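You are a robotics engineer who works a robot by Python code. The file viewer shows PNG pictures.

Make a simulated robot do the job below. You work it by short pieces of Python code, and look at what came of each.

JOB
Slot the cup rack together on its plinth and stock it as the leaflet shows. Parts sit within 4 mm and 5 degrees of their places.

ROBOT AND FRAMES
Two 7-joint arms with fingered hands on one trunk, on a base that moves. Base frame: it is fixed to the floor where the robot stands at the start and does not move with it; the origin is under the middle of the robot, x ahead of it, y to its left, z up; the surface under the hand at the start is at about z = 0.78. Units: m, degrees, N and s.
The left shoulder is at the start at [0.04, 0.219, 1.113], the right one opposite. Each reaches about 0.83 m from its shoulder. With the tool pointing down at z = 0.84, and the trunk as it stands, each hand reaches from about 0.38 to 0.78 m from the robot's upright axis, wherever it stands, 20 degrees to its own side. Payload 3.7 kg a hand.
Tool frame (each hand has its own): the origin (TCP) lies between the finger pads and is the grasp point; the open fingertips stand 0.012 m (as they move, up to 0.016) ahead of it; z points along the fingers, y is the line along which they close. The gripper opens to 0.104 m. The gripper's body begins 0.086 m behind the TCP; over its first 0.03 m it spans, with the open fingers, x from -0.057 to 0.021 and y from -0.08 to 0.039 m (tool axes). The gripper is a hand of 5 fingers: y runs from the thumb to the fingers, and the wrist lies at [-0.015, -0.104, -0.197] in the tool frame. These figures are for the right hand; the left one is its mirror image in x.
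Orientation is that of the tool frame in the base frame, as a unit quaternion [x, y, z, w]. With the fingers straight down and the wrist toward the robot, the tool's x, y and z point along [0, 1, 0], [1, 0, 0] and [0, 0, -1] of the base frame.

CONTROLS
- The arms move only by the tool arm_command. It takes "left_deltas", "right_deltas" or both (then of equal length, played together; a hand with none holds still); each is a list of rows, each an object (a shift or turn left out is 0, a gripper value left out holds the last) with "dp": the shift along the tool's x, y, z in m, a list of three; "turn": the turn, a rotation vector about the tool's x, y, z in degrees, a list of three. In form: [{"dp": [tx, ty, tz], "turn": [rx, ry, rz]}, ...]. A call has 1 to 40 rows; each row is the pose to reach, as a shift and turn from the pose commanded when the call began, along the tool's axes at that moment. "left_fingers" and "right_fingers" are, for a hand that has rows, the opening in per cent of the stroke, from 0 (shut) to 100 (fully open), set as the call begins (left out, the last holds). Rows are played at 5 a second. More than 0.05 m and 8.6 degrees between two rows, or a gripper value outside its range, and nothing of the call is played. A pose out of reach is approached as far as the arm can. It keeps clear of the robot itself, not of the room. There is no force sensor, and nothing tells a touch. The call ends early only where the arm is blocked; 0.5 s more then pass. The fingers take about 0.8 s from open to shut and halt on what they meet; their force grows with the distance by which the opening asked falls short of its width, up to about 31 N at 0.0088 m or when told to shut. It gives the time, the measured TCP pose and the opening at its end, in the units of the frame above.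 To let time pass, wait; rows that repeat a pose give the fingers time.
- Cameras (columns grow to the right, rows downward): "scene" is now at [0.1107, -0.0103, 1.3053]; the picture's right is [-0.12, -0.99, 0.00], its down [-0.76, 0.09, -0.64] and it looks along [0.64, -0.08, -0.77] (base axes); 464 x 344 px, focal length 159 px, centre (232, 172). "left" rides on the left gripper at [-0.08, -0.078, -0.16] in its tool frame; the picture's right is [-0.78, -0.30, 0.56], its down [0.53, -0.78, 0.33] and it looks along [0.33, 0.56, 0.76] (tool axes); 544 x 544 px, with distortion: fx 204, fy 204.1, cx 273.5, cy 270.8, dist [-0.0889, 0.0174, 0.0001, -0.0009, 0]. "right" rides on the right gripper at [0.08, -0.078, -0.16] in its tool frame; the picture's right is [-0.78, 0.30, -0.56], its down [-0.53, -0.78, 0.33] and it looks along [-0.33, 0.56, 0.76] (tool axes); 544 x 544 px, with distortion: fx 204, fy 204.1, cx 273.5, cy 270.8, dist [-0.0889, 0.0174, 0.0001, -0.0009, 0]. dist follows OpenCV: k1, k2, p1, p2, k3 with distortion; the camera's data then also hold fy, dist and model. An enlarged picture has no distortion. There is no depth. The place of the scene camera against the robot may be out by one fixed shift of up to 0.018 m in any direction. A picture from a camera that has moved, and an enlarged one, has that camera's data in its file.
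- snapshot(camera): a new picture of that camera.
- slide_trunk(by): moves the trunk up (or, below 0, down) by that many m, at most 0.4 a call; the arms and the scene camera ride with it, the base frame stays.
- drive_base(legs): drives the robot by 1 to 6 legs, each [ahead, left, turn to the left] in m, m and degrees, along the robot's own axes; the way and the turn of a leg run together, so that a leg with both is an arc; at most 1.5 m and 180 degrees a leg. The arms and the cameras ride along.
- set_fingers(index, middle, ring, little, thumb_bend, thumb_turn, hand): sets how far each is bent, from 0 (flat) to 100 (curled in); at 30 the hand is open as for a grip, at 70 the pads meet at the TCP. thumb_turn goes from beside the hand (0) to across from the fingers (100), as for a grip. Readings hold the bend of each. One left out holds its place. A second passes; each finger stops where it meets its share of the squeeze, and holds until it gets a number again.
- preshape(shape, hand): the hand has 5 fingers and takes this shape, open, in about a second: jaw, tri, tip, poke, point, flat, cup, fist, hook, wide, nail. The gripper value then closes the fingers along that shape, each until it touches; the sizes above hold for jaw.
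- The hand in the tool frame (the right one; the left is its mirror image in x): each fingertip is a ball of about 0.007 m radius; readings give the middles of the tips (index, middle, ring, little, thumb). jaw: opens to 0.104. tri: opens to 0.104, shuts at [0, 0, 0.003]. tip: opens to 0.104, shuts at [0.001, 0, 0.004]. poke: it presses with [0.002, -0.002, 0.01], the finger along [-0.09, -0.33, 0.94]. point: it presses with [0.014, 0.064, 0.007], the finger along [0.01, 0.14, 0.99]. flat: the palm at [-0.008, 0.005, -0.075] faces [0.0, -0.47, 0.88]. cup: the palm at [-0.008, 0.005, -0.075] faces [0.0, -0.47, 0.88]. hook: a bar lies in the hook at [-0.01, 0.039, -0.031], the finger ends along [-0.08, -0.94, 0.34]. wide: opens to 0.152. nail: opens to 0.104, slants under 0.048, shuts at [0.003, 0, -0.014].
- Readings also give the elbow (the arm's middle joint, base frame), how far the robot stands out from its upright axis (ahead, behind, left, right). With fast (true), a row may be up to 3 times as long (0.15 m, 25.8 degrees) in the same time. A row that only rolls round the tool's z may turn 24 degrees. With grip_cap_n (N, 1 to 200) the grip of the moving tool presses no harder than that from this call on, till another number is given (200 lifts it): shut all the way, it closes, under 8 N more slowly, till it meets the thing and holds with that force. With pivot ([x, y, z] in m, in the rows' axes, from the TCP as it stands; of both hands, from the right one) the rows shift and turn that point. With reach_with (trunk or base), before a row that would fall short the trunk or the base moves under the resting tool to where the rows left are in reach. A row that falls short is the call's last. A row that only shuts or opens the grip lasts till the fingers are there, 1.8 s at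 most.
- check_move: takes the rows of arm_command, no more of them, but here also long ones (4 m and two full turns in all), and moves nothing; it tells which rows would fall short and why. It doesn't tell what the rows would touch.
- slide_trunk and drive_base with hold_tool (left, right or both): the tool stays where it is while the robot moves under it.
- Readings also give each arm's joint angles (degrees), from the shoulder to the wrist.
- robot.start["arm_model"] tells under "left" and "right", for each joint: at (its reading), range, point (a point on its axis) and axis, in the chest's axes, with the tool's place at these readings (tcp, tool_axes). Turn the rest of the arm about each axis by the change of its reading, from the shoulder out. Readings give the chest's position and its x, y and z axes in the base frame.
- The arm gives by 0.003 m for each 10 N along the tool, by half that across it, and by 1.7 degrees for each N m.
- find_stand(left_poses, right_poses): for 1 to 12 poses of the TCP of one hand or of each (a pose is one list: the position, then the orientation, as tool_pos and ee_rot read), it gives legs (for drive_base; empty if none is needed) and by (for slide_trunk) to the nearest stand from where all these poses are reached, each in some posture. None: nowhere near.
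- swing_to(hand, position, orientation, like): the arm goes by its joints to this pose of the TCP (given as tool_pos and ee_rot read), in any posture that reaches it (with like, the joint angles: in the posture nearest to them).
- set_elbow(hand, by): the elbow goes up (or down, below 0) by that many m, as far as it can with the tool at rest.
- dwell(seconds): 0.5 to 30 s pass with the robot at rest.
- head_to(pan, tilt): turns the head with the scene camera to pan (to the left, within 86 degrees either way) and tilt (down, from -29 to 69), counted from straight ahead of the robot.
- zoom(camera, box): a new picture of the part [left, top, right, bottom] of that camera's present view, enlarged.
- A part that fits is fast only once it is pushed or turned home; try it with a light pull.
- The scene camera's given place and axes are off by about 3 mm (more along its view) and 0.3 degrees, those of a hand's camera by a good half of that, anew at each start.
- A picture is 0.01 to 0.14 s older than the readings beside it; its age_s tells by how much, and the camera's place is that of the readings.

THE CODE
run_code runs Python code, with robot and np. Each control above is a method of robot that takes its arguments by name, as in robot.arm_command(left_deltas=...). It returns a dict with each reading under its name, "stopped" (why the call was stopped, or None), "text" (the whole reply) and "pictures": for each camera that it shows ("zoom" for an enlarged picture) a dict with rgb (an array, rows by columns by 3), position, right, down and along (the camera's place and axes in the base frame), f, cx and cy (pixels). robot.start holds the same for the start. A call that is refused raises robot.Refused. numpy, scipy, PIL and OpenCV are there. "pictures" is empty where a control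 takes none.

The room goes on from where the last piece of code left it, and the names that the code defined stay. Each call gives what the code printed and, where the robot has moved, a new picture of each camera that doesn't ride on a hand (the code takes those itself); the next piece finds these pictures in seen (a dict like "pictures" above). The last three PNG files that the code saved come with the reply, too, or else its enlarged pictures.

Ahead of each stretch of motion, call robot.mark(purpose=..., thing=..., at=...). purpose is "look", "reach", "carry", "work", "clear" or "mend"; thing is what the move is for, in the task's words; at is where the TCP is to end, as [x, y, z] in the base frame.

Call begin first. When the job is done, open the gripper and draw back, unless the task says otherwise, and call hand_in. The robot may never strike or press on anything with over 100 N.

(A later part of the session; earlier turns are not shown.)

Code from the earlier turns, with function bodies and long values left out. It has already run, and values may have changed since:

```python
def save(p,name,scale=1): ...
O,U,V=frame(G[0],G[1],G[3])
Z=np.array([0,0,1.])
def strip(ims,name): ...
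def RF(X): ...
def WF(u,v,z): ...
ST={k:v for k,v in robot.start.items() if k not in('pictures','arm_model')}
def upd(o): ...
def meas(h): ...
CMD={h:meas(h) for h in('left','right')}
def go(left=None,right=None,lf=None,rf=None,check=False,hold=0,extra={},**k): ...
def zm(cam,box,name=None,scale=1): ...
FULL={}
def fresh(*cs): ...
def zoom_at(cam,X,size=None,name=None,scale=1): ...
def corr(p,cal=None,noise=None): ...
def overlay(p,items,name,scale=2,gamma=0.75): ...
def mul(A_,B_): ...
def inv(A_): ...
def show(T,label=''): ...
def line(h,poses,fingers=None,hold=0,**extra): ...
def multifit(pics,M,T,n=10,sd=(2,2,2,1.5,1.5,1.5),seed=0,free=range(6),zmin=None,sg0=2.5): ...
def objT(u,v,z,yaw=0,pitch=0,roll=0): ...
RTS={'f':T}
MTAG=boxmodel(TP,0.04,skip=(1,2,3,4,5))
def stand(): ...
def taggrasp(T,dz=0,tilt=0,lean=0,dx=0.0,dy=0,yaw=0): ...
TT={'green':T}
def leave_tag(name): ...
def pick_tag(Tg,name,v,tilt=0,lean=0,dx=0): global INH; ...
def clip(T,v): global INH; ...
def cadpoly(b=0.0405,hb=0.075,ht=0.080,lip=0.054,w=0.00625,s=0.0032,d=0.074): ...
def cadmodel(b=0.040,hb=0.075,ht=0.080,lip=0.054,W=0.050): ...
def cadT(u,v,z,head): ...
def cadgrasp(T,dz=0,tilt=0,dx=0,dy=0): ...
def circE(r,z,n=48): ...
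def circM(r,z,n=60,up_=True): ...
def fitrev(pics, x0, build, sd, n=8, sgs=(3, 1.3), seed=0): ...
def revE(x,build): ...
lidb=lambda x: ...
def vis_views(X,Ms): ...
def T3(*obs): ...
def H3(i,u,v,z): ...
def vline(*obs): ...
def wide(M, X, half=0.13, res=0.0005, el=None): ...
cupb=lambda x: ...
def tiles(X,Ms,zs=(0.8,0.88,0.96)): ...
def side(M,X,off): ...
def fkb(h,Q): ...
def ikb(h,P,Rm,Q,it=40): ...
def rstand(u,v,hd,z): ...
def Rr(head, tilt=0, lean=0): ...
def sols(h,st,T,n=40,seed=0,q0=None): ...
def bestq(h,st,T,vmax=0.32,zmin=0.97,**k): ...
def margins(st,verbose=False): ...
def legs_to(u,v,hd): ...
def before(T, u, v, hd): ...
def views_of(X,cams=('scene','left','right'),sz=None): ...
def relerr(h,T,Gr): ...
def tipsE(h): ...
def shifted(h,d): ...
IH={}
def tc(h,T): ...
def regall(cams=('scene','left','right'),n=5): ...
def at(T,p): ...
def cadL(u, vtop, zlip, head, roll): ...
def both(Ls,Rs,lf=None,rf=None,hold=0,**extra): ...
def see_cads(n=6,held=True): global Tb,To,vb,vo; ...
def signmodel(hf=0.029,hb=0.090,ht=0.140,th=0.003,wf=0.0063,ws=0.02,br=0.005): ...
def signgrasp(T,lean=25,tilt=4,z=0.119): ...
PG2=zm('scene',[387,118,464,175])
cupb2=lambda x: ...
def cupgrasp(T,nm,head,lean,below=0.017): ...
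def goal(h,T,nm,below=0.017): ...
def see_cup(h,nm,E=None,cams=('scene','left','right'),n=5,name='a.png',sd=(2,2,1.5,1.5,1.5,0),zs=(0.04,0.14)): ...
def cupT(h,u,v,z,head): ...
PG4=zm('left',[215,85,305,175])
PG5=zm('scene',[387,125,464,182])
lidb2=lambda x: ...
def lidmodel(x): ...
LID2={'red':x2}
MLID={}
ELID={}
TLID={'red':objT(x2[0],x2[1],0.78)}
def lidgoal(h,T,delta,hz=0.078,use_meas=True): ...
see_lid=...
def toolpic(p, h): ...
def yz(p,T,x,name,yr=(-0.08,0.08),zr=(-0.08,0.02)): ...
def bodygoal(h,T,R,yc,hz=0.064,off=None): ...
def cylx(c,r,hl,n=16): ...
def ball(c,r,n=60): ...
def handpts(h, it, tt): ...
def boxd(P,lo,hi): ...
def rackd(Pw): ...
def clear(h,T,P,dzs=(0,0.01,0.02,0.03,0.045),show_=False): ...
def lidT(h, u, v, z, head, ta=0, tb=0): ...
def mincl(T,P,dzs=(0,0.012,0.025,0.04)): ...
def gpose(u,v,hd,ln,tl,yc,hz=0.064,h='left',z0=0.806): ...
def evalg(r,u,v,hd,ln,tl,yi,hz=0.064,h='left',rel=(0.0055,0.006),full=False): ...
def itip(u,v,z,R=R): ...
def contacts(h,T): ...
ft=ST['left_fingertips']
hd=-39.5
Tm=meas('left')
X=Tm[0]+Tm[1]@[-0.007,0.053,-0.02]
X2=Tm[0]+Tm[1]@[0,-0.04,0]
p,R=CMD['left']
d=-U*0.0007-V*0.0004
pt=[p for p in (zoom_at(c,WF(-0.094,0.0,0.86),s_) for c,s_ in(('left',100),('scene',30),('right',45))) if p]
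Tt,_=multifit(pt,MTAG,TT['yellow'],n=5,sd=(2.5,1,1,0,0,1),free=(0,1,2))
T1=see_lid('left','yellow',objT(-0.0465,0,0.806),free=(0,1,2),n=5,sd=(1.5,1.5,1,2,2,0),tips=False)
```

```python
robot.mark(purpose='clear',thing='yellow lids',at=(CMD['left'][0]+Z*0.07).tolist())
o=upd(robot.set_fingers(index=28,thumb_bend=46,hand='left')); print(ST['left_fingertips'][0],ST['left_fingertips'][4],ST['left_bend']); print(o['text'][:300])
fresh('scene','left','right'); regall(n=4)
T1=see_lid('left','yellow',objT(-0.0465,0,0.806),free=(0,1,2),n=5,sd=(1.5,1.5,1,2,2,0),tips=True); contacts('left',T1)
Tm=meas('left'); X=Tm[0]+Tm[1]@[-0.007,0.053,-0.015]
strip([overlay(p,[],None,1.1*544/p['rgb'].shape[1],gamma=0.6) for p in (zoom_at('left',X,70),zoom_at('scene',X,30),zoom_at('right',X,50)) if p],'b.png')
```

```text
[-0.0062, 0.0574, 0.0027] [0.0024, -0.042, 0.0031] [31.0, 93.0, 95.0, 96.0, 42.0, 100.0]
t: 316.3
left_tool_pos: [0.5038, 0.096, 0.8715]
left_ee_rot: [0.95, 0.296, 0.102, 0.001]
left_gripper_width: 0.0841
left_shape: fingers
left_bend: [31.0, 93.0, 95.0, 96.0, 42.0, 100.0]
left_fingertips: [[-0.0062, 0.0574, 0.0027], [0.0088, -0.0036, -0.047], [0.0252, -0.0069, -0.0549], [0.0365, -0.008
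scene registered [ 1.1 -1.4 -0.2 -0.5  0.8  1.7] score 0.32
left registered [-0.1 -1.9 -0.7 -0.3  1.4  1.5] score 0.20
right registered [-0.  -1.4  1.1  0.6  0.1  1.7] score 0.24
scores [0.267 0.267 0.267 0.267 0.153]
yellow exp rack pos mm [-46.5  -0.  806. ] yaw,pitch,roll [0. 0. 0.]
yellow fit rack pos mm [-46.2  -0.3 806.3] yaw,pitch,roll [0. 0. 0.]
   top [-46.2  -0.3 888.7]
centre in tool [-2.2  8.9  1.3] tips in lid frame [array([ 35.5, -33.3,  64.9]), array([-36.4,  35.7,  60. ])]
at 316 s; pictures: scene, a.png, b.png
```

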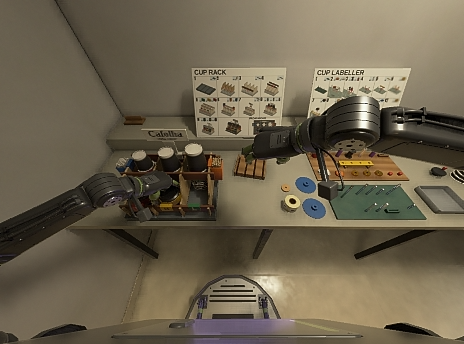

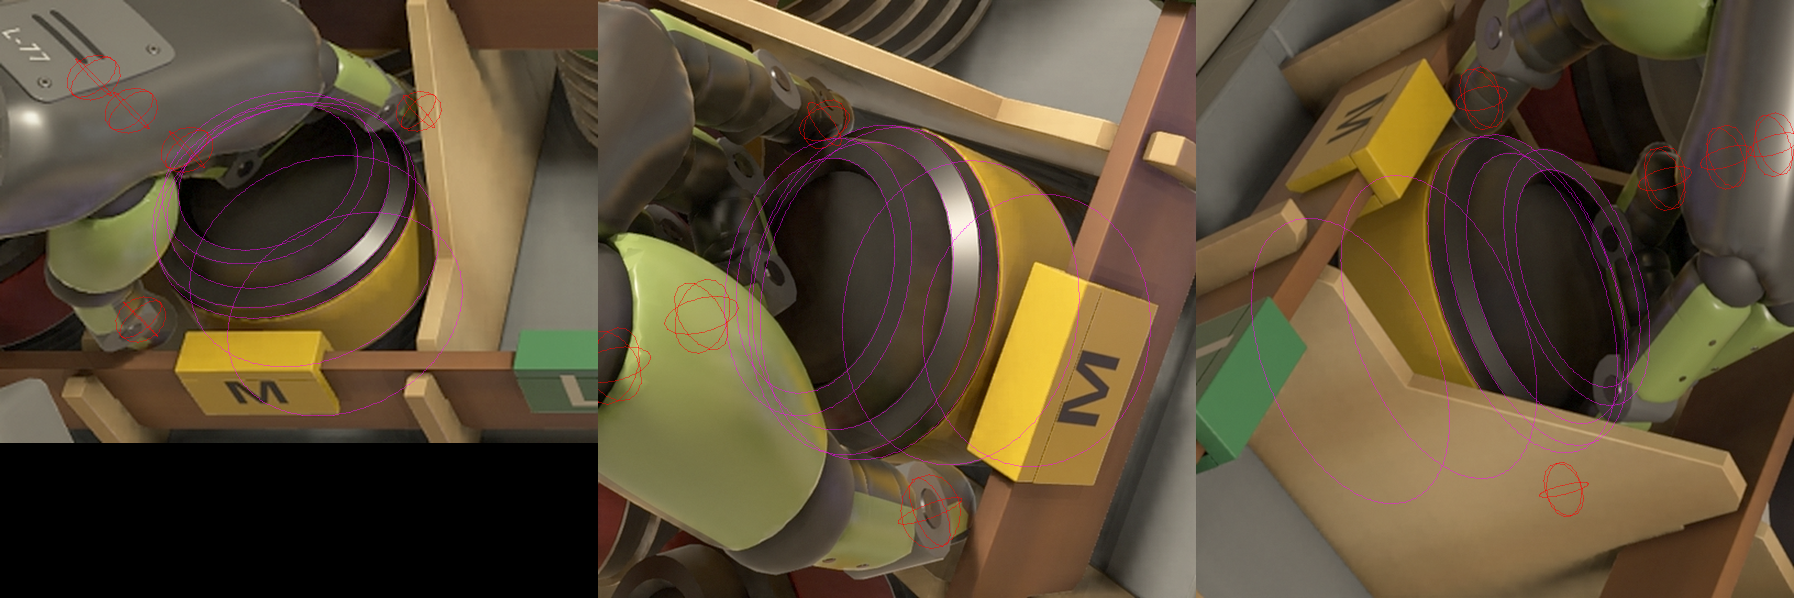

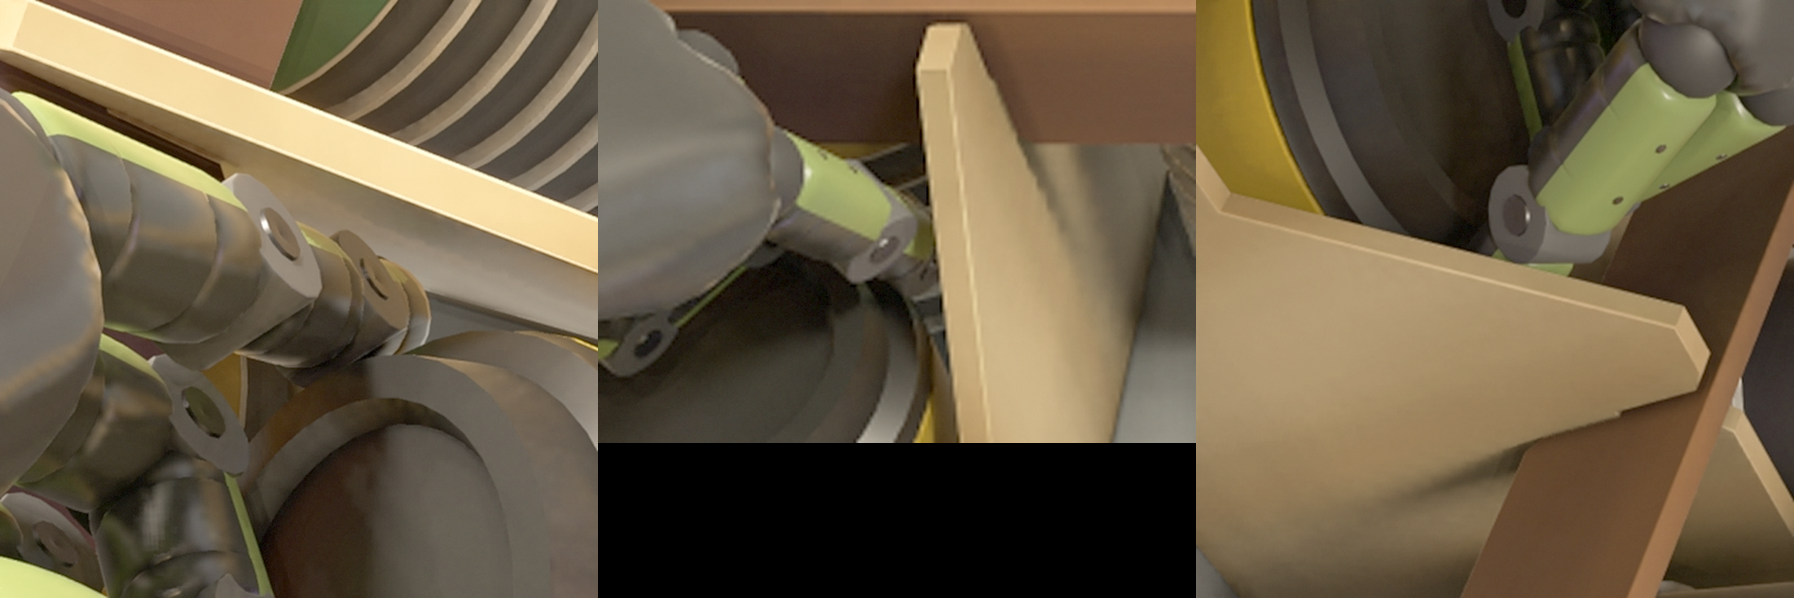

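```python
import inspect
T0=CMD['left']; show(T0,'cmd'); show(meas('left'),'meas')
robot.mark(purpose='clear',thing='yellow lids',at=[float(a) for a in T0[0]+Z*0.10-U*0.02])
ps=[(T0[0]+Z*dz+U*du+V*dv,T0[1]) for dz,du,dv in[(0.004,0,0),(0.009,-0.0003,0.0003),(0.014,-0.0015,0.001),(0.021,-0.003,0.002),(0.032,-0.0045,0.003),(0.05,-0.007,0.004),(0.075,-0.012,0.005),(0.095,-0.018,0.005),(0.10,-0.02,0.005)]]
line('left',ps)
fresh('scene','left','right'); regall()
TLID['yellow']=see_lid('left','yellow',TLID['yellow'],free=(0,1),tips=False)
save(FULL['left'],'b.png',1.5); save(zm('scene',[160,100,310,212]),'c.png',2)
```

```text
cmd rack pos mm [-52.3   4.3 869.9] yaw,pitch,roll [ 51.3  -11.06 176.54]
meas rack pos mm [-52.    6.9 871.5] yaw,pitch,roll [ 51.78 -11.13 176.36]
t 318.5 stopped None
  left rack [-0.0733  0.0101  0.9711] meas-cmd mm [-0.9  0.8  1.2] deg [-0.1  -0.16  0.45] w 0.0805 elbow [-0.37  0.29  1.12] q [ 35.  74. -36. 135.  60. -62.  14.]
scene registered [ 1.9  0.9 -1.1 -0.2  0.8  1.3] score 0.33
left registered [ 0.5 -0.5 -1.5  0.5  0.8  0.2] score 0.26
right registered [-0.9 -2.1 -0.6  2.   0.4  0.4] score 0.28
scores [0.068 0.055 0.052 0.05  0.047]
yellow exp rack pos mm [ 36. 348. 780.] yaw,pitch,roll [0. 0. 0.]
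yellow fit rack pos mm [ 41.3 294.3 780. ] yaw,pitch,roll [0. 0. 0.]
   top [ 41.3 294.3 862.4]
at 319 s; pictures: scene, a.png, b.png, c.png
```

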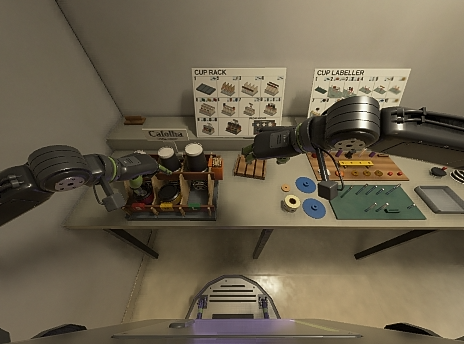

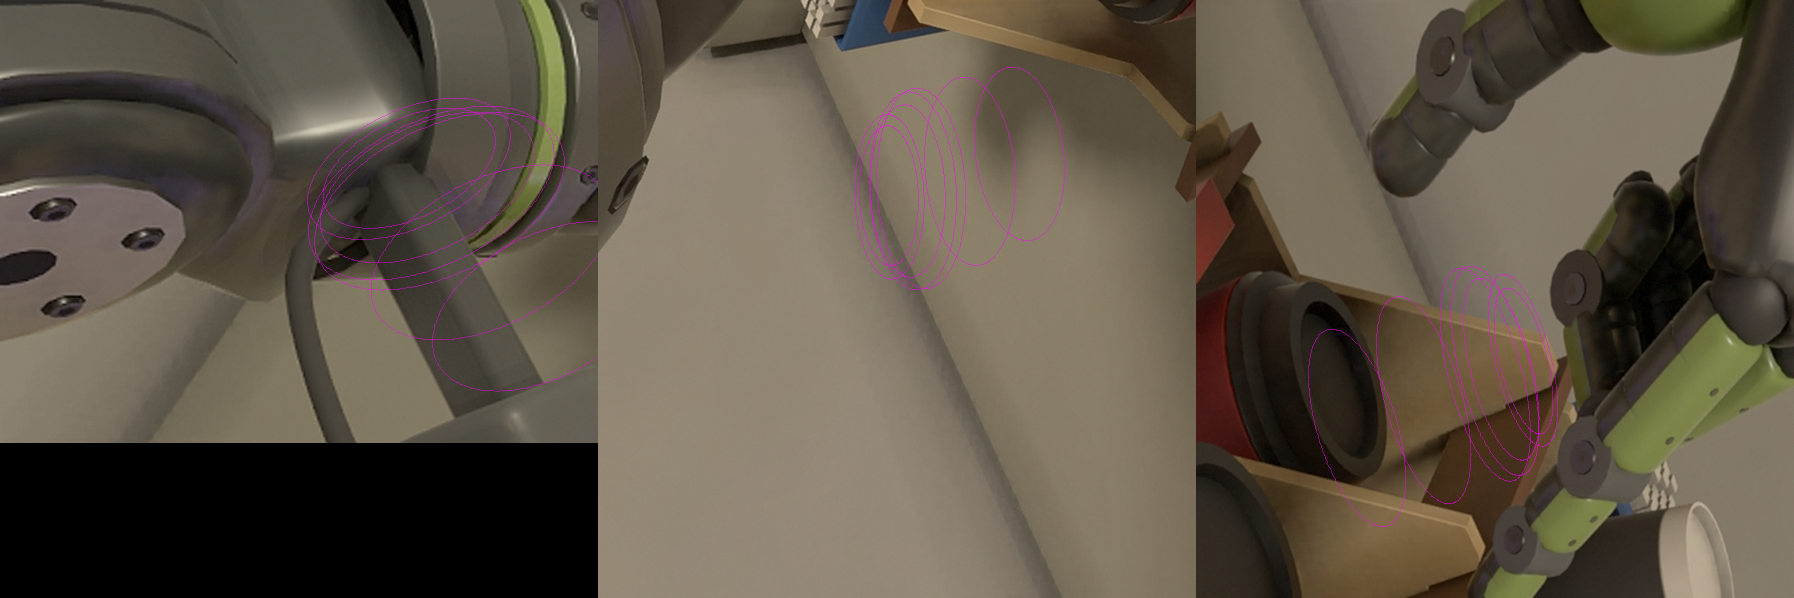

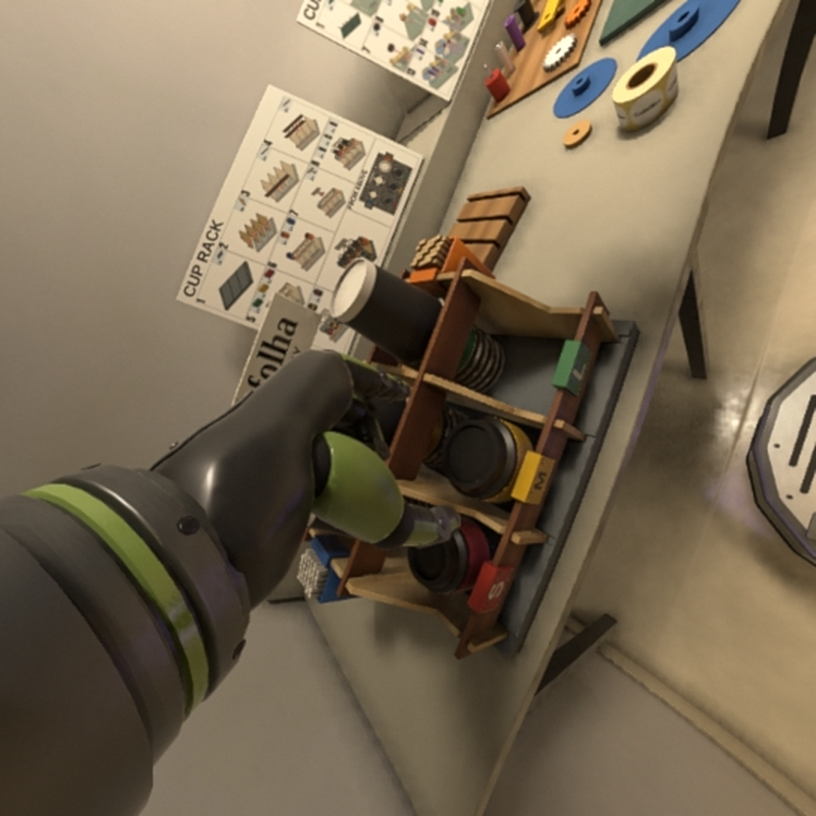

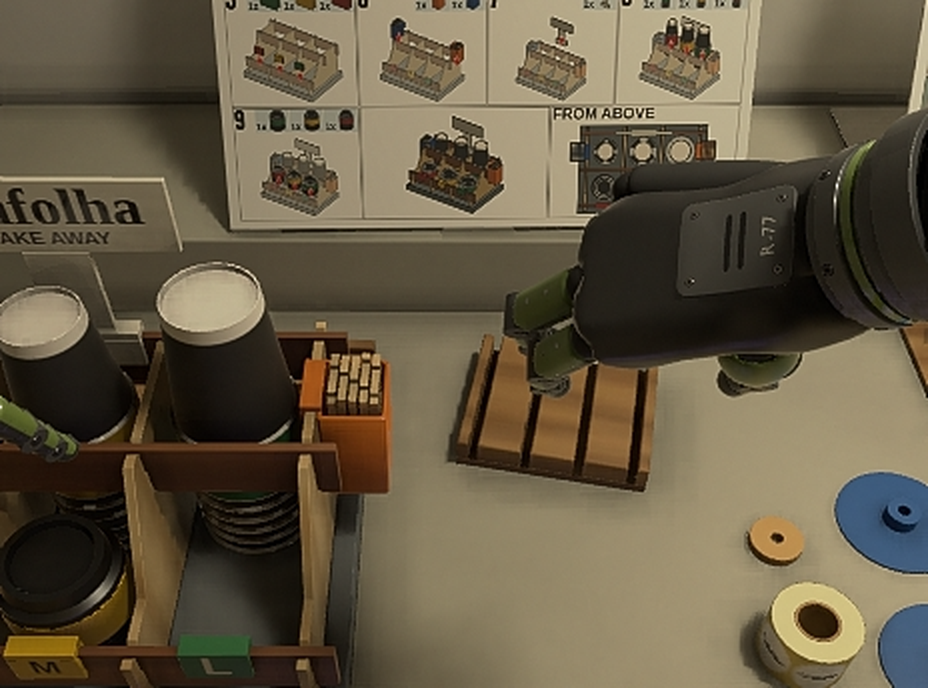

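```python
TY=see_lid('left','yellow',objT(-0.0462,-0.0003,0.806),free=(0,1),tips=False)
TLID['yellow']=TY
print(type(TT), TT if not isinstance(TT,dict) else TT.keys(), type(RTS), RTS.keys() if isinstance(RTS,dict) else len(RTS))
print(LID2)
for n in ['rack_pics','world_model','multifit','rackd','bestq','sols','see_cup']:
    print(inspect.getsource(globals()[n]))
```

```text
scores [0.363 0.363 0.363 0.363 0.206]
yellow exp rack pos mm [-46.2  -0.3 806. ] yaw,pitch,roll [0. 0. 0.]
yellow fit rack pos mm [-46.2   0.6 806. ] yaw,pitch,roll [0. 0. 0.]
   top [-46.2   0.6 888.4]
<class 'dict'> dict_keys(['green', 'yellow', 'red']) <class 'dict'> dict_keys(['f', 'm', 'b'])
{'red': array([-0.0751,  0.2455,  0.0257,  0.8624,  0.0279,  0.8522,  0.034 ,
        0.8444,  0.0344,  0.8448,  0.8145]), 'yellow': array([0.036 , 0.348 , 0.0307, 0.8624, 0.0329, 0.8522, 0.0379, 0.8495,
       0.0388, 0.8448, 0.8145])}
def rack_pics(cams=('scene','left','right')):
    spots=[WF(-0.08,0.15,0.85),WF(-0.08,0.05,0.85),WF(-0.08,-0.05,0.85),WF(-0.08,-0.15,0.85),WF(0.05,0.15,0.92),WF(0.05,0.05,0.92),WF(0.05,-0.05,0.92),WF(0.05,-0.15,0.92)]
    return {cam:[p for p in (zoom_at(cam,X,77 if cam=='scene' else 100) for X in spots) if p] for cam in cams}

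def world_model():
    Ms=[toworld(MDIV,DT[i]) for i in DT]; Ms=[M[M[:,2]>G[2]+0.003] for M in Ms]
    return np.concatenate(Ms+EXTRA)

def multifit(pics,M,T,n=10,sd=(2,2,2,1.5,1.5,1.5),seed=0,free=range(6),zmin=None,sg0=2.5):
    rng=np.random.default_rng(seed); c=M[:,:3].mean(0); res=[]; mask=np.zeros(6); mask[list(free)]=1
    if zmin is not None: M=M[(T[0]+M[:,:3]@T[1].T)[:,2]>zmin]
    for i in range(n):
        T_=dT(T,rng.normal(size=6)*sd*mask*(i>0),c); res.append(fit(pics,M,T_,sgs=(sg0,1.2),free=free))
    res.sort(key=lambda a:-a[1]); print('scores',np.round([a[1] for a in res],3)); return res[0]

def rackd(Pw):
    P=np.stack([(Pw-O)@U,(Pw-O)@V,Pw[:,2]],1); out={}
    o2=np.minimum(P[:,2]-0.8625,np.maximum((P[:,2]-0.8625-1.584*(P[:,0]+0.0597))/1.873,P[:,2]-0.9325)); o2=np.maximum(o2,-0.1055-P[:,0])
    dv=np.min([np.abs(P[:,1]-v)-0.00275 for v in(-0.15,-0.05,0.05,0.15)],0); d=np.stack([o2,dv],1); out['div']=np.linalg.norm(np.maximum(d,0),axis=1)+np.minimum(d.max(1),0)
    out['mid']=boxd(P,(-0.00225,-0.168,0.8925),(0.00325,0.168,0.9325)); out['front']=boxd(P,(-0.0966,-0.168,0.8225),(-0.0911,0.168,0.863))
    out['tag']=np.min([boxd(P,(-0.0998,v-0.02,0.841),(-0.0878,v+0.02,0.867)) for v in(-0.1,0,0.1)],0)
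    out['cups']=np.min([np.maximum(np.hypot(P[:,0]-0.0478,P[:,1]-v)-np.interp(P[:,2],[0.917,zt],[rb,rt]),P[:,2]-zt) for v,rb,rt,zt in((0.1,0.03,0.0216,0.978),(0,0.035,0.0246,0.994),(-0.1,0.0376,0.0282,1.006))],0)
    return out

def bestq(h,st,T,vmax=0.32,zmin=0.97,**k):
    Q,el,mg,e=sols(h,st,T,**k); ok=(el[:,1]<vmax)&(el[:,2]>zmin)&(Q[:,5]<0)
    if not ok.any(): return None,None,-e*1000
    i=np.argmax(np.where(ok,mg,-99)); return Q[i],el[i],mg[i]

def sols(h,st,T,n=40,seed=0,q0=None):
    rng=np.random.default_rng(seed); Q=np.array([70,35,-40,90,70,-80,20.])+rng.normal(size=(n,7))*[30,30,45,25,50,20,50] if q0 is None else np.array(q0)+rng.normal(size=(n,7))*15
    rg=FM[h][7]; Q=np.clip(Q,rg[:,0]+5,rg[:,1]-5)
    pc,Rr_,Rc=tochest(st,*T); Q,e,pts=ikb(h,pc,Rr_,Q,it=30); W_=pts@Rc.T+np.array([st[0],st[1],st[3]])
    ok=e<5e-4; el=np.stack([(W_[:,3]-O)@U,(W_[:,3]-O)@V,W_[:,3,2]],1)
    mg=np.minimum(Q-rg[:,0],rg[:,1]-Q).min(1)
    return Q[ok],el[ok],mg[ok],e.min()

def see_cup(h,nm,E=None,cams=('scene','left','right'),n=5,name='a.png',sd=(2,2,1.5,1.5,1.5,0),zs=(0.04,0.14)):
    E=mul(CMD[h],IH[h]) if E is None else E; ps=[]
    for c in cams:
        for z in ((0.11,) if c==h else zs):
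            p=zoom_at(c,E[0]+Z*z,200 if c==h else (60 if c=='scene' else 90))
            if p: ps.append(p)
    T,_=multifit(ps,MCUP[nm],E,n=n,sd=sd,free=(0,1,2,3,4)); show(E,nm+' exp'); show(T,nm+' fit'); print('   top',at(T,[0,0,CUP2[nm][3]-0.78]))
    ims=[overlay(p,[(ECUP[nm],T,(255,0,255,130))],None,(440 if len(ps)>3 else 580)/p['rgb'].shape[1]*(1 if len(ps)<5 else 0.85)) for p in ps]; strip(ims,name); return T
at 319 s; pictures: a.png
```

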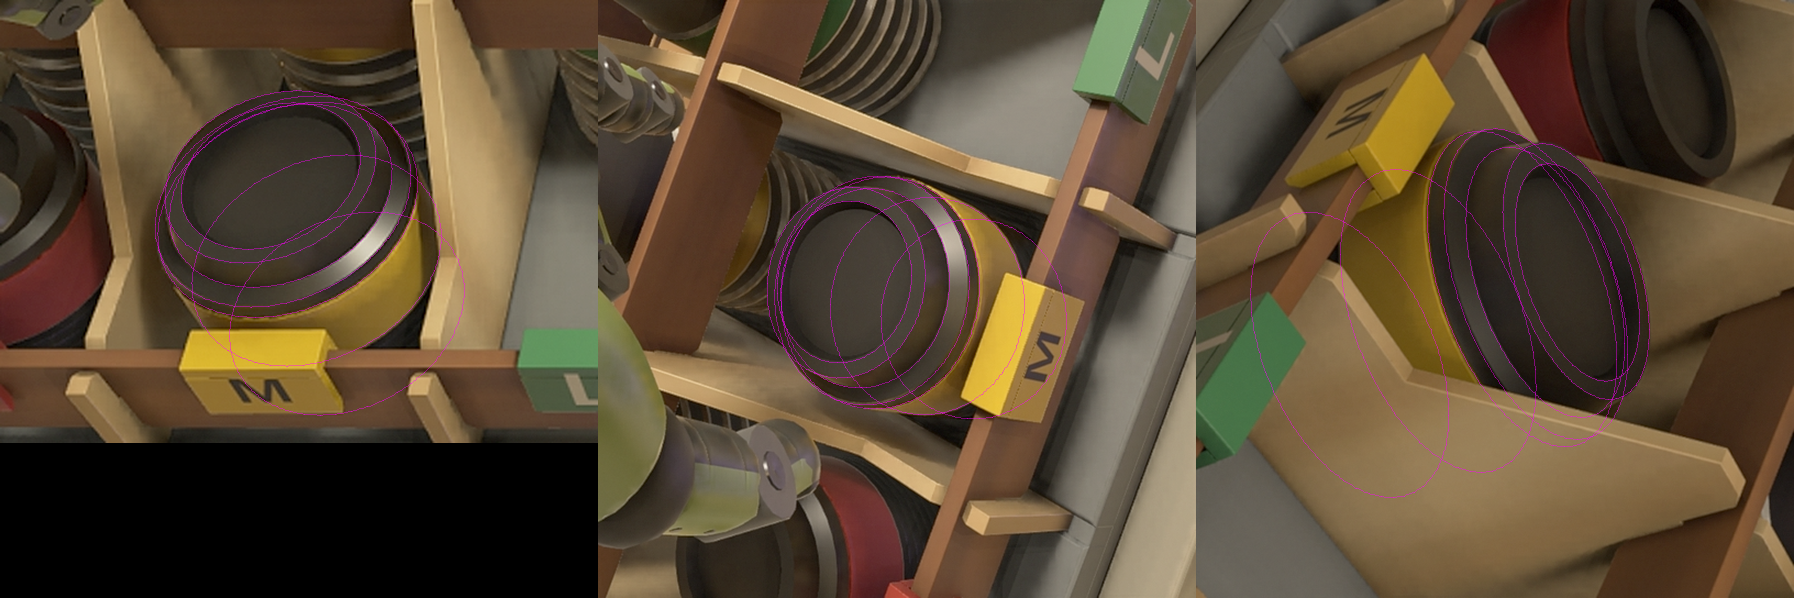

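```python
for n in ['PG','PG2','PG3','PG4','PG5']:
    p=globals()[n]; print(n,type(p), (p.get('cam'),np.round(RF(p['position']),3),p['f']) if isinstance(p,dict) else len(p))
ims=[overlay(globals()[n],[],None,600/globals()[n]['rgb'].shape[1]) for n in ['PG','PG2','PG3','PG4','PG5']]
strip(ims[:3],'a.png'); strip(ims[3:],'b.png')
save(zm('scene',[330,110,464,230]),'c.png',2)
```

```text
PG <class 'dict'> ('L', array([-0.115,  0.16 ,  1.279]), 999.2)
PG2 <class 'dict'> ('S', array([-0.306, -0.231,  1.381]), 960.7)
PG3 <class 'dict'> ('S', array([-0.306, -0.231,  1.381]), 960.7)
PG4 <class 'dict'> ('L', array([-0.099, -0.035,  1.252]), 1077.0)
PG5 <class 'dict'> ('S', array([-0.293, -0.222,  1.382]), 960.7)
at 319 s; pictures: a.png, b.png, c.png
```

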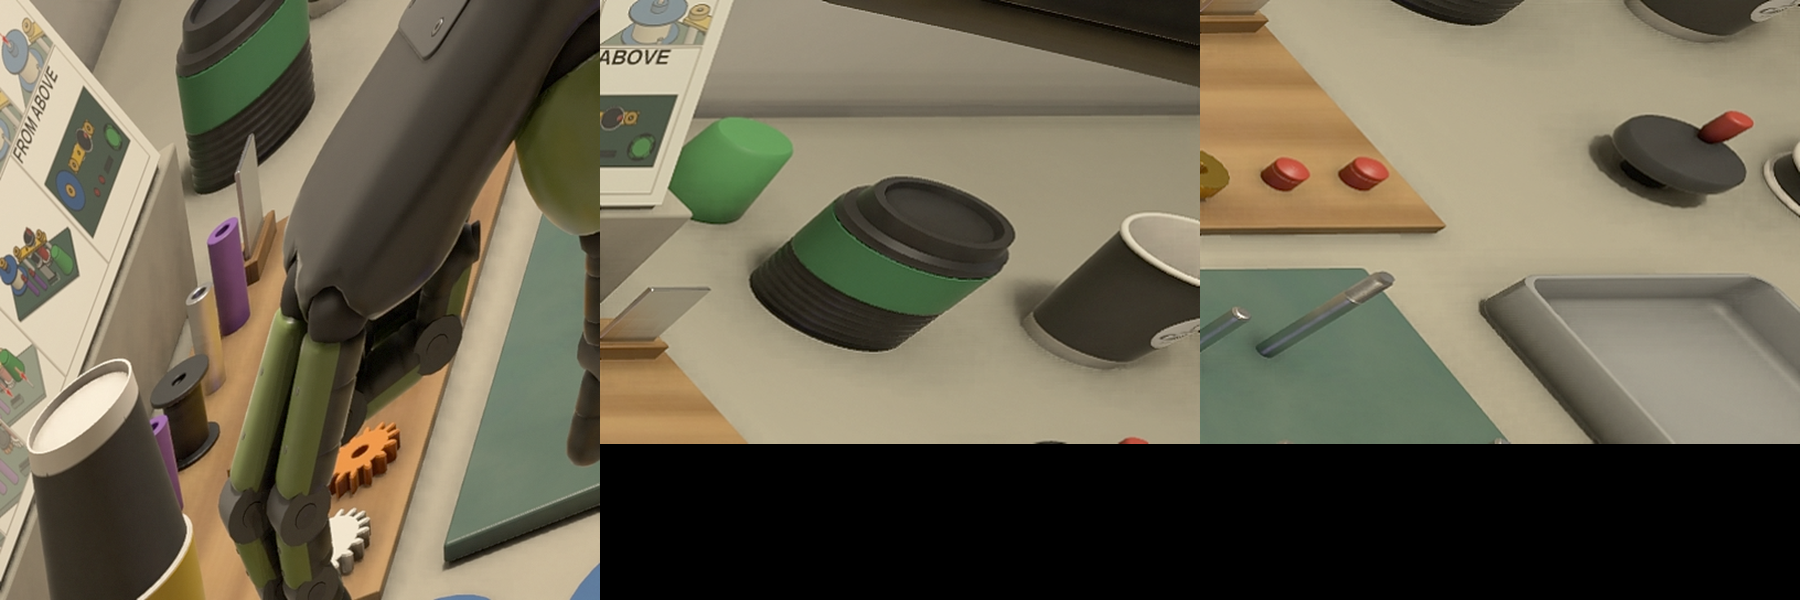

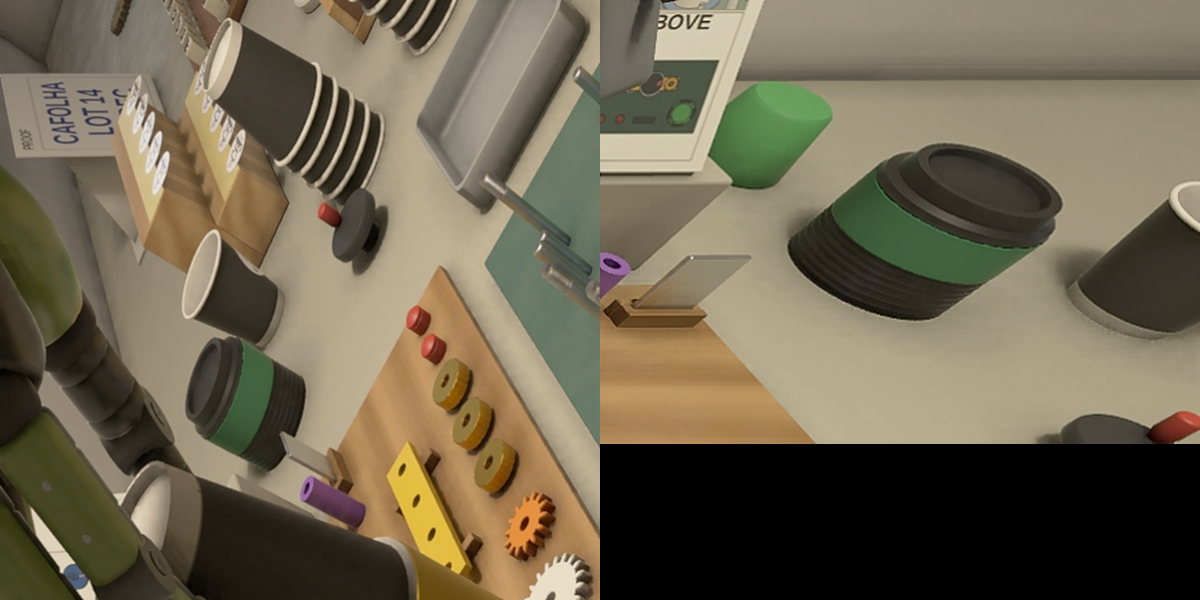

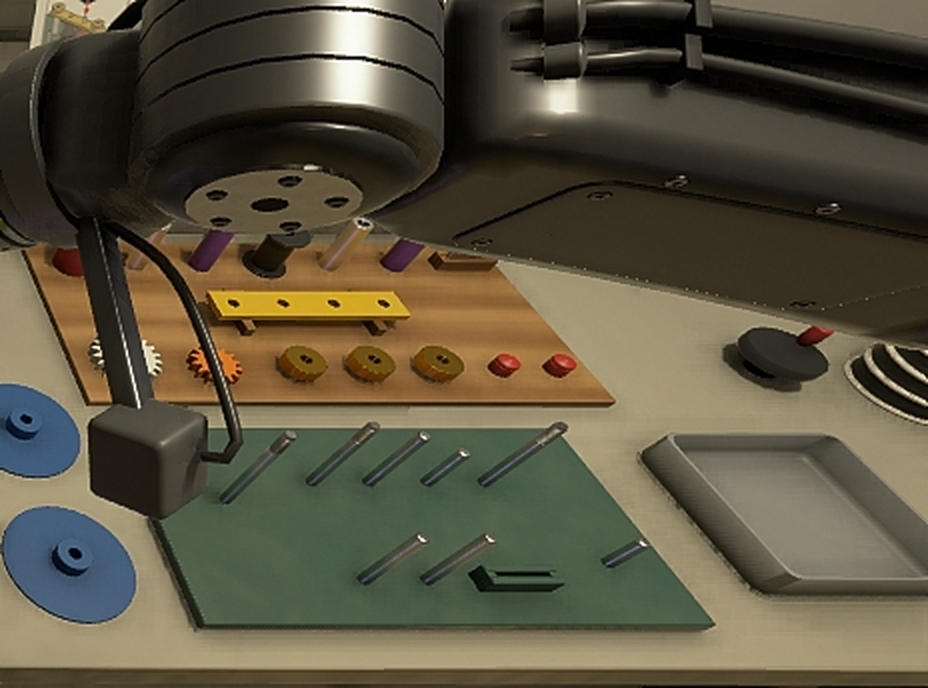

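```python
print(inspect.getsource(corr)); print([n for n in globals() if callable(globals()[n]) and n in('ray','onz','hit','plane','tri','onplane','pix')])
def hitz(p,uv,z):
    q=corr(p); d=q['along']+q['right']*(uv[0]-q['cx'])/q['f']+q['down']*(uv[1]-q['cy'])/q['f']; return q['position']+d*(z-q['position'][2])/d[2]
s=464/600
a=hitz(PG2,((948-600)*s,214*s),0.8624); b=hitz(PG5,((990-600)*s,181*s),0.8624); c=hitz(PG4,(207*544/600,381*544/600),0.8624)
print(RF(a),RF(b),RF(c))
```

```text
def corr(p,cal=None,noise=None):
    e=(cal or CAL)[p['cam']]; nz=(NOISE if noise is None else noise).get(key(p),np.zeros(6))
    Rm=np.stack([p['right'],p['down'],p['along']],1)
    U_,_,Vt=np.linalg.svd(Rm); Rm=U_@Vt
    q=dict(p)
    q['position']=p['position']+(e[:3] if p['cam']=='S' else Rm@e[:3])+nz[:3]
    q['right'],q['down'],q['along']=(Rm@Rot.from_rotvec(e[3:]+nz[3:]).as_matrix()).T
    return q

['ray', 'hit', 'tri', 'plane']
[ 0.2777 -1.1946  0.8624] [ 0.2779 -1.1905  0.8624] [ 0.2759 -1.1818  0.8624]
at 319 s; pictures: none, as the robot has not moved
```

```python
x0=np.array([0.2775,-1.192,0.0335,0.8624,0.0357,0.8522,0.0407,0.8495,0.0416,0.8448,0.8145])
sd=np.array([2,2,1,0.3,1,0.3,1,0.3,1,0.3,0.3])*1e-3
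XG={}
for nm,p in(('PG2',PG2),('PG5',PG5),('PG4',PG4)):
    xx=x0.copy(); xx[:2]=RF({'PG2':a,'PG5':b,'PG4':c}[nm])[:2]
    sd_=sd.copy(); sd_[[3,5,7,9,10]]=0
    XG[nm]=fitrev([p],xx,lidb2,sd_,n=5)
ims=[]
for nm,p in(('PG2',PG2),('PG5',PG5),('PG4',PG4)):
    M_,E_=lidmodel(XG[nm]); ims.append(overlay(p,[(E_,objT(XG[nm][0],XG[nm][1],0.78),(255,0,255,120))],None,640/p['rgb'].shape[1]))
strip(ims,'a.png')
```

```text
scores [0.555 0.555 0.555 0.555 0.555]
best [  279.6 -1193.5    33.7   862.4    35.9   852.2    40.5   849.5    42.4
   844.8   814.5]
scores [0.552 0.552 0.552 0.552 0.552]
best [  279.  -1190.7    33.7   862.4    35.7   852.2    40.1   849.5    42.1
   844.8   814.5]
scores [0.535 0.535 0.532 0.522 0.517]
best [  279.9 -1192.3    33.7   862.4    34.4   852.2    49.2   849.5    41.3
   844.8   814.5]
at 319 s; pictures: a.png
```

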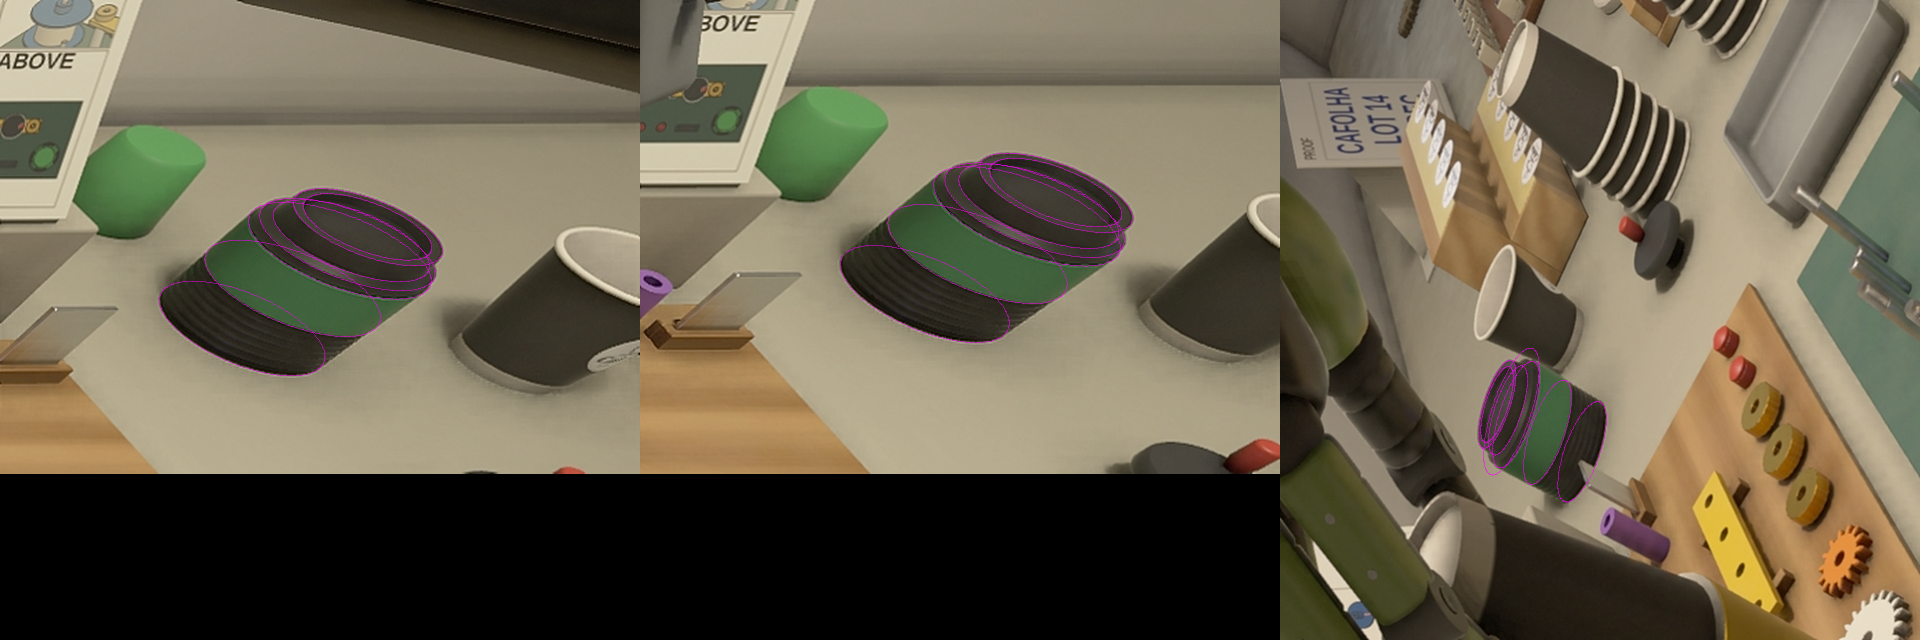

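```python
LID2['green']=np.array([0.2793,-1.192,0.0337,0.8624,0.0359,0.8522,0.0409,0.8495,0.0418,0.8448,0.8145])
MLID['green'],ELID['green']=lidmodel(LID2['green']); TLID['green']=objT(0.2793,-1.192,0.78)
s=464/600
print('paper cup foot front',RF(hitz(PG2,((1115-600)*s,367*s),0.78)),'left',RF(hitz(PG2,((1024-600)*s,322*s),0.78)))
def tri2(p1,uv1,p2,uv2):
    A=np.zeros((3,3)); b=np.zeros(3)
    for p,uv in((p1,uv1),(p2,uv2)):
        q=corr(p); d=q['along']+q['right']*(uv[0]-q['cx'])/q['f']+q['down']*(uv[1]-q['cy'])/q['f']; d/=np.linalg.norm(d); M=np.eye(3)-np.outer(d,d); A+=M; b+=M@q['position']
    return np.linalg.solve(A,b)
k=544/600
print('plate top corner',RF(tri2(PG2,((709-600)*s,289*s),PG4,(284*k,433*k))))
print('green cyl foot',RF(hitz(PG2,((715-600)*s,222*s),0.78)))
for z in(0.84,0.85,0.86): print('paper cup rim',z,RF(hitz(PG4,(203*k,275*k),z)))
for z in(0.89,0.9,0.92): print('cup stack top',z,RF(hitz(PG4,(220*k,55*k),z)))
print('cup stack foot',RF(hitz(PG4,(345*k,150*k),0.78)))
best=[]
for hd in(40,42,44,46,48):
    for ln in(3,6,9,12):
        for tl in(0,3,6):
            for yi in(0.054,0.057,0.060):
                best.append((evalg(0.0418,-0.045,-0.1,hd,ln,tl,yi,0.063,'right'),hd,ln,tl,yi))
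best.sort(reverse=True)
for b_ in best[:8]: print(np.round(b_,3),evalg(0.0418,-0.045,-0.1,*b_[1:],0.063,'right',full=True))
```

```text
paper cup foot front [ 0.2236 -1.3384  0.78  ] left [ 0.2641 -1.3142  0.78  ]
plate top corner [ 0.2327 -1.0311  0.8422]
green cyl foot [ 0.3647 -1.1782  0.78  ]
paper cup rim 0.84 [ 0.2587 -1.3805  0.84  ]
paper cup rim 0.85 [ 0.25   -1.3478  0.85  ]
paper cup rim 0.86 [ 0.2413 -1.3152  0.86  ]
cup stack top 0.89 [ 0.1113 -1.4126  0.89  ]
cup stack top 0.9 [ 0.1054 -1.3745  0.9   ]
cup stack top 0.92 [ 0.0936 -1.2984  0.92  ]
cup stack foot [ 0.1023 -1.3466  0.78  ]
[ 0.549 44.    12.     6.     0.06 ] itip/mid 0.5 itip/div 0.6 ttip/div 0.7 dip/div 0.8 pip/div 0.9
[ 0.453 44.     9.     6.     0.06 ] itip/mid 0.5 itip/div 0.7 ttip/div 0.8 dip/div 1.3 pip/div 2.0
[ 0.431 44.     9.     6.     0.057] pip/div 0.4 itip/mid 0.5 dip/div 0.5 itip/div 0.7 ttip/div 0.8
[ 0.192 44.     9.     3.     0.06 ] itip/mid 0.2 itip/div 0.5 dip/div 0.7 pip/div 0.9 ttip/div 0.9
[ 0.053 44.     6.     3.     0.057] curled/div 0.1 itip/mid 0.1 curled/mid 0.2 dip/div 0.3 pip/div 0.4
[-0.017 44.     6.     6.     0.054] pip/div -0.0 curled/div 0.1 curled/mid 0.1 dip/div 0.1 itip/mid 0.4
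[-0.043 44.     6.     0.     0.06 ] itip/mid -0.0 curled/mid 0.4 itip/div 0.4 dip/div 0.7 curled/div 0.8
[-0.093 44.     6.     3.     0.06 ] curled/div -0.1 itip/mid 0.1 itip/div 0.6 ttip/div 1.0 dip/div 1.2
at 319 s; pictures: none, as the robot has not moved
```

```python
GR=dict(hd=44,ln=9,tl=5,yc=0.0117,hz=0.063)
TP=gpose(-0.045,-0.1,44,9,5,GR['yc'],GR['hz'],'right'); show(TP,'place')
def bq(st,T,h='right',vmin=-9,zmin=0.97):
    Q,el,mg,e=sols(h,st,T,n=40); ok=(el[:,2]>zmin)&(Q[:,5]<0)
    if not ok.any(): return 'none %.0f'%(e*1000)
    i=np.argmax(np.where(ok,mg,-99)); return np.round(Q[i]),np.round(el[i],2),round(mg[i])
for u,v,hd in[(-0.479,-0.236,0),(-0.45,-0.236,0),(-0.5,-0.15,0),(-0.5,-0.3,10),(-0.5,-0.35,20),(-0.48,-0.4,25),(-0.52,-0.236,0),(-0.52,-0.3,0),(-0.52,-0.4,0)]:
    print((u,v,hd),bq(rstand(u,v,hd,1.19),TP))
print()
for u,v,hd in[(-0.33,-0.85,0),(-0.33,-0.85,-15),(-0.35,-0.8,-15),(-0.35,-0.9,0),(-0.37,-0.95,0)]:
    for h_ in(-20,0,20):
        print((u,v,hd),h_,bq(rstand(u,v,hd,1.19),gpose(0.2793,-1.192,h_,9,5,GR['yc'],GR['hz'],'right',0.78)))
```

```text
place rack pos mm [ -52.1 -109.8  871.3] yaw,pitch,roll [133.19   8.97 174.94]
(-0.479, -0.236, 0) (array([ 65.,   7., -89., 101.,  27., -72.,  52.]), array([-0.15, -0.48,  1.05]), 30)
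(-0.45, -0.236, 0) (array([ 63.,   7., -90., 106.,  24., -76.,  55.]), array([-0.13, -0.47,  1.05]), 30)
(-0.5, -0.15, 0) (array([  83.,   20., -108.,  109.,   33.,  -57.,   65.]), array([-0.16, -0.46,  1.15]), 35)
(-0.5, -0.3, 10) (array([ 68.,   7., -90.,  94.,  28., -72.,  58.]), array([-0.13, -0.48,  1.07]), 30)
(-0.5, -0.35, 20) (array([ 69.,   9., -89.,  92.,  28., -75.,  63.]), array([-0.1 , -0.47,  1.08]), 32)
(-0.48, -0.4, 25) (array([ 68.,   5., -89.,  88.,  27., -78.,  66.]), array([-0.08, -0.47,  1.07]), 28)
(-0.52, -0.236, 0) (array([ 68.,   7., -89.,  93.,  31., -65.,  48.]), array([-0.19, -0.47,  1.07]), 30)
(-0.52, -0.3, 0) (array([ 68.,  -5., -90.,  81.,  32., -64.,  48.]), array([-0.19, -0.47,  1.07]), 18)
(-0.52, -0.4, 0) none 51

(-0.33, -0.85, 0) -20 (array([ 74.,  47., -95.,  83.,  35., -63.,  74.]), array([-0.07, -1.29,  1.12]), 52)
(-0.33, -0.85, 0) 0 (array([ 68.,  53., -86.,  85.,  39., -48.,  50.]), array([-0.1 , -1.31,  1.11]), 59)
(-0.33, -0.85, 0) 20 (array([ 62.,  56., -78.,  80.,  60., -36.,  11.]), array([-0.12, -1.32,  1.1 ]), 64)
(-0.33, -0.85, -15) -20 (array([ 74.,  23., -92.,  65.,  37., -59.,  63.]), array([-0.1 , -1.25,  1.11]), 46)
(-0.33, -0.85, -15) 0 (array([ 73.,  29., -90.,  67.,  46., -44.,  39.]), array([-0.12, -1.27,  1.1 ]), 52)
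(-0.33, -0.85, -15) 20 (array([ 73.,  31., -91.,  61.,  74., -33.,  -1.]), array([-0.13, -1.28,  1.11]), 54)
(-0.35, -0.8, -15) -20 (array([ 74.,  22., -90.,  53.,  42., -51.,  53.]), array([-0.12, -1.2 ,  1.11]), 45)
(-0.35, -0.8, -15) 0 (array([ 74.,  27., -90.,  54.,  57., -38.,  25.]), array([-0.13, -1.22,  1.11]), 50)
(-0.35, -0.8, -15) 20 (array([ 57.,  20., -37.,  44.,  54., -51., -33.]), array([-0.14, -1.18,  1.04]), 42)
(-0.35, -0.9, 0) -20 (array([ 74.,  39., -95.,  79.,  35., -66.,  75.]), array([-0.06, -1.3 ,  1.12]), 49)
(-0.35, -0.9, 0) 0 (array([ 67.,  46., -84.,  81.,  37., -52.,  51.]), array([-0.09, -1.33,  1.1 ]), 63)
(-0.35, -0.9, 0) 20 (array([ 64.,  49., -78.,  78.,  54., -39.,  18.]), array([-0.11, -1.35,  1.1 ]), 66)
(-0.37, -0.95, 0) -20 (array([ 77.,  30., -99.,  72.,  39., -66.,  78.]), array([-0.06, -1.31,  1.13]), 48)
(-0.37, -0.95, 0) 0 (array([ 68.,  37., -84.,  76.,  35., -56.,  53.]), array([-0.09, -1.35,  1.09]), 59)
(-0.37, -0.95, 0) 20 (array([ 66.,  41., -80.,  74.,  50., -42.,  23.]), array([-0.1 , -1.36,  1.09]), 64)
at 319 s; pictures: none, as the robot has not moved
```

```python
LP=(WF(-0.075,0.08,1.04),Rr(-52,3,14))
o=go(left=[LP],check=True)
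Q,el,mg,e=sols('left',rstand(-0.479,-0.236,0,1.19),LP,q0=ST['left_joint angles'],n=12); print(np.round(el[:,1],2))
robot.mark(purpose='clear',thing='yellow lids',at=[float(a) for a in LP[0]])
go(left=[LP],v=0.03)
robot.mark(purpose='look',thing='green lids and the way to them',at=[float(a) for a in CMD['right'][0]])
o=upd(robot.head_to(pan=-28,tilt=48))
fresh('scene','left','right')
save(FULL['scene'],'a.png',3); save(FULL['left'],'b.png',1.5)
```

```text
4 rows; every row is in reach
left fingertips at the last pose, as now bent (base frame): [[0.518, 0.12, 1.039], [0.497, 0.179, 1.088], [0.508, 0.188, 1.099], [0.517, 0.193, 1.109], [0.486, 0.209, 1.034]]
[0.3  0.3  0.3  0.3  0.3  0.3  0.3  0.3  0.3  0.3  0.3  0.29]
t 320.0 stopped None
  left rack [-0.0775  0.0818  1.0425] meas-cmd mm [-2.5  1.8  2.5] deg [-0.18  0.14  0.41] w 0.0813 elbow [-0.42  0.3   1.2 ] q [ 37.  91. -29. 126.  96. -54. -21.]
at 321 s; pictures: scene, a.png, b.png
```

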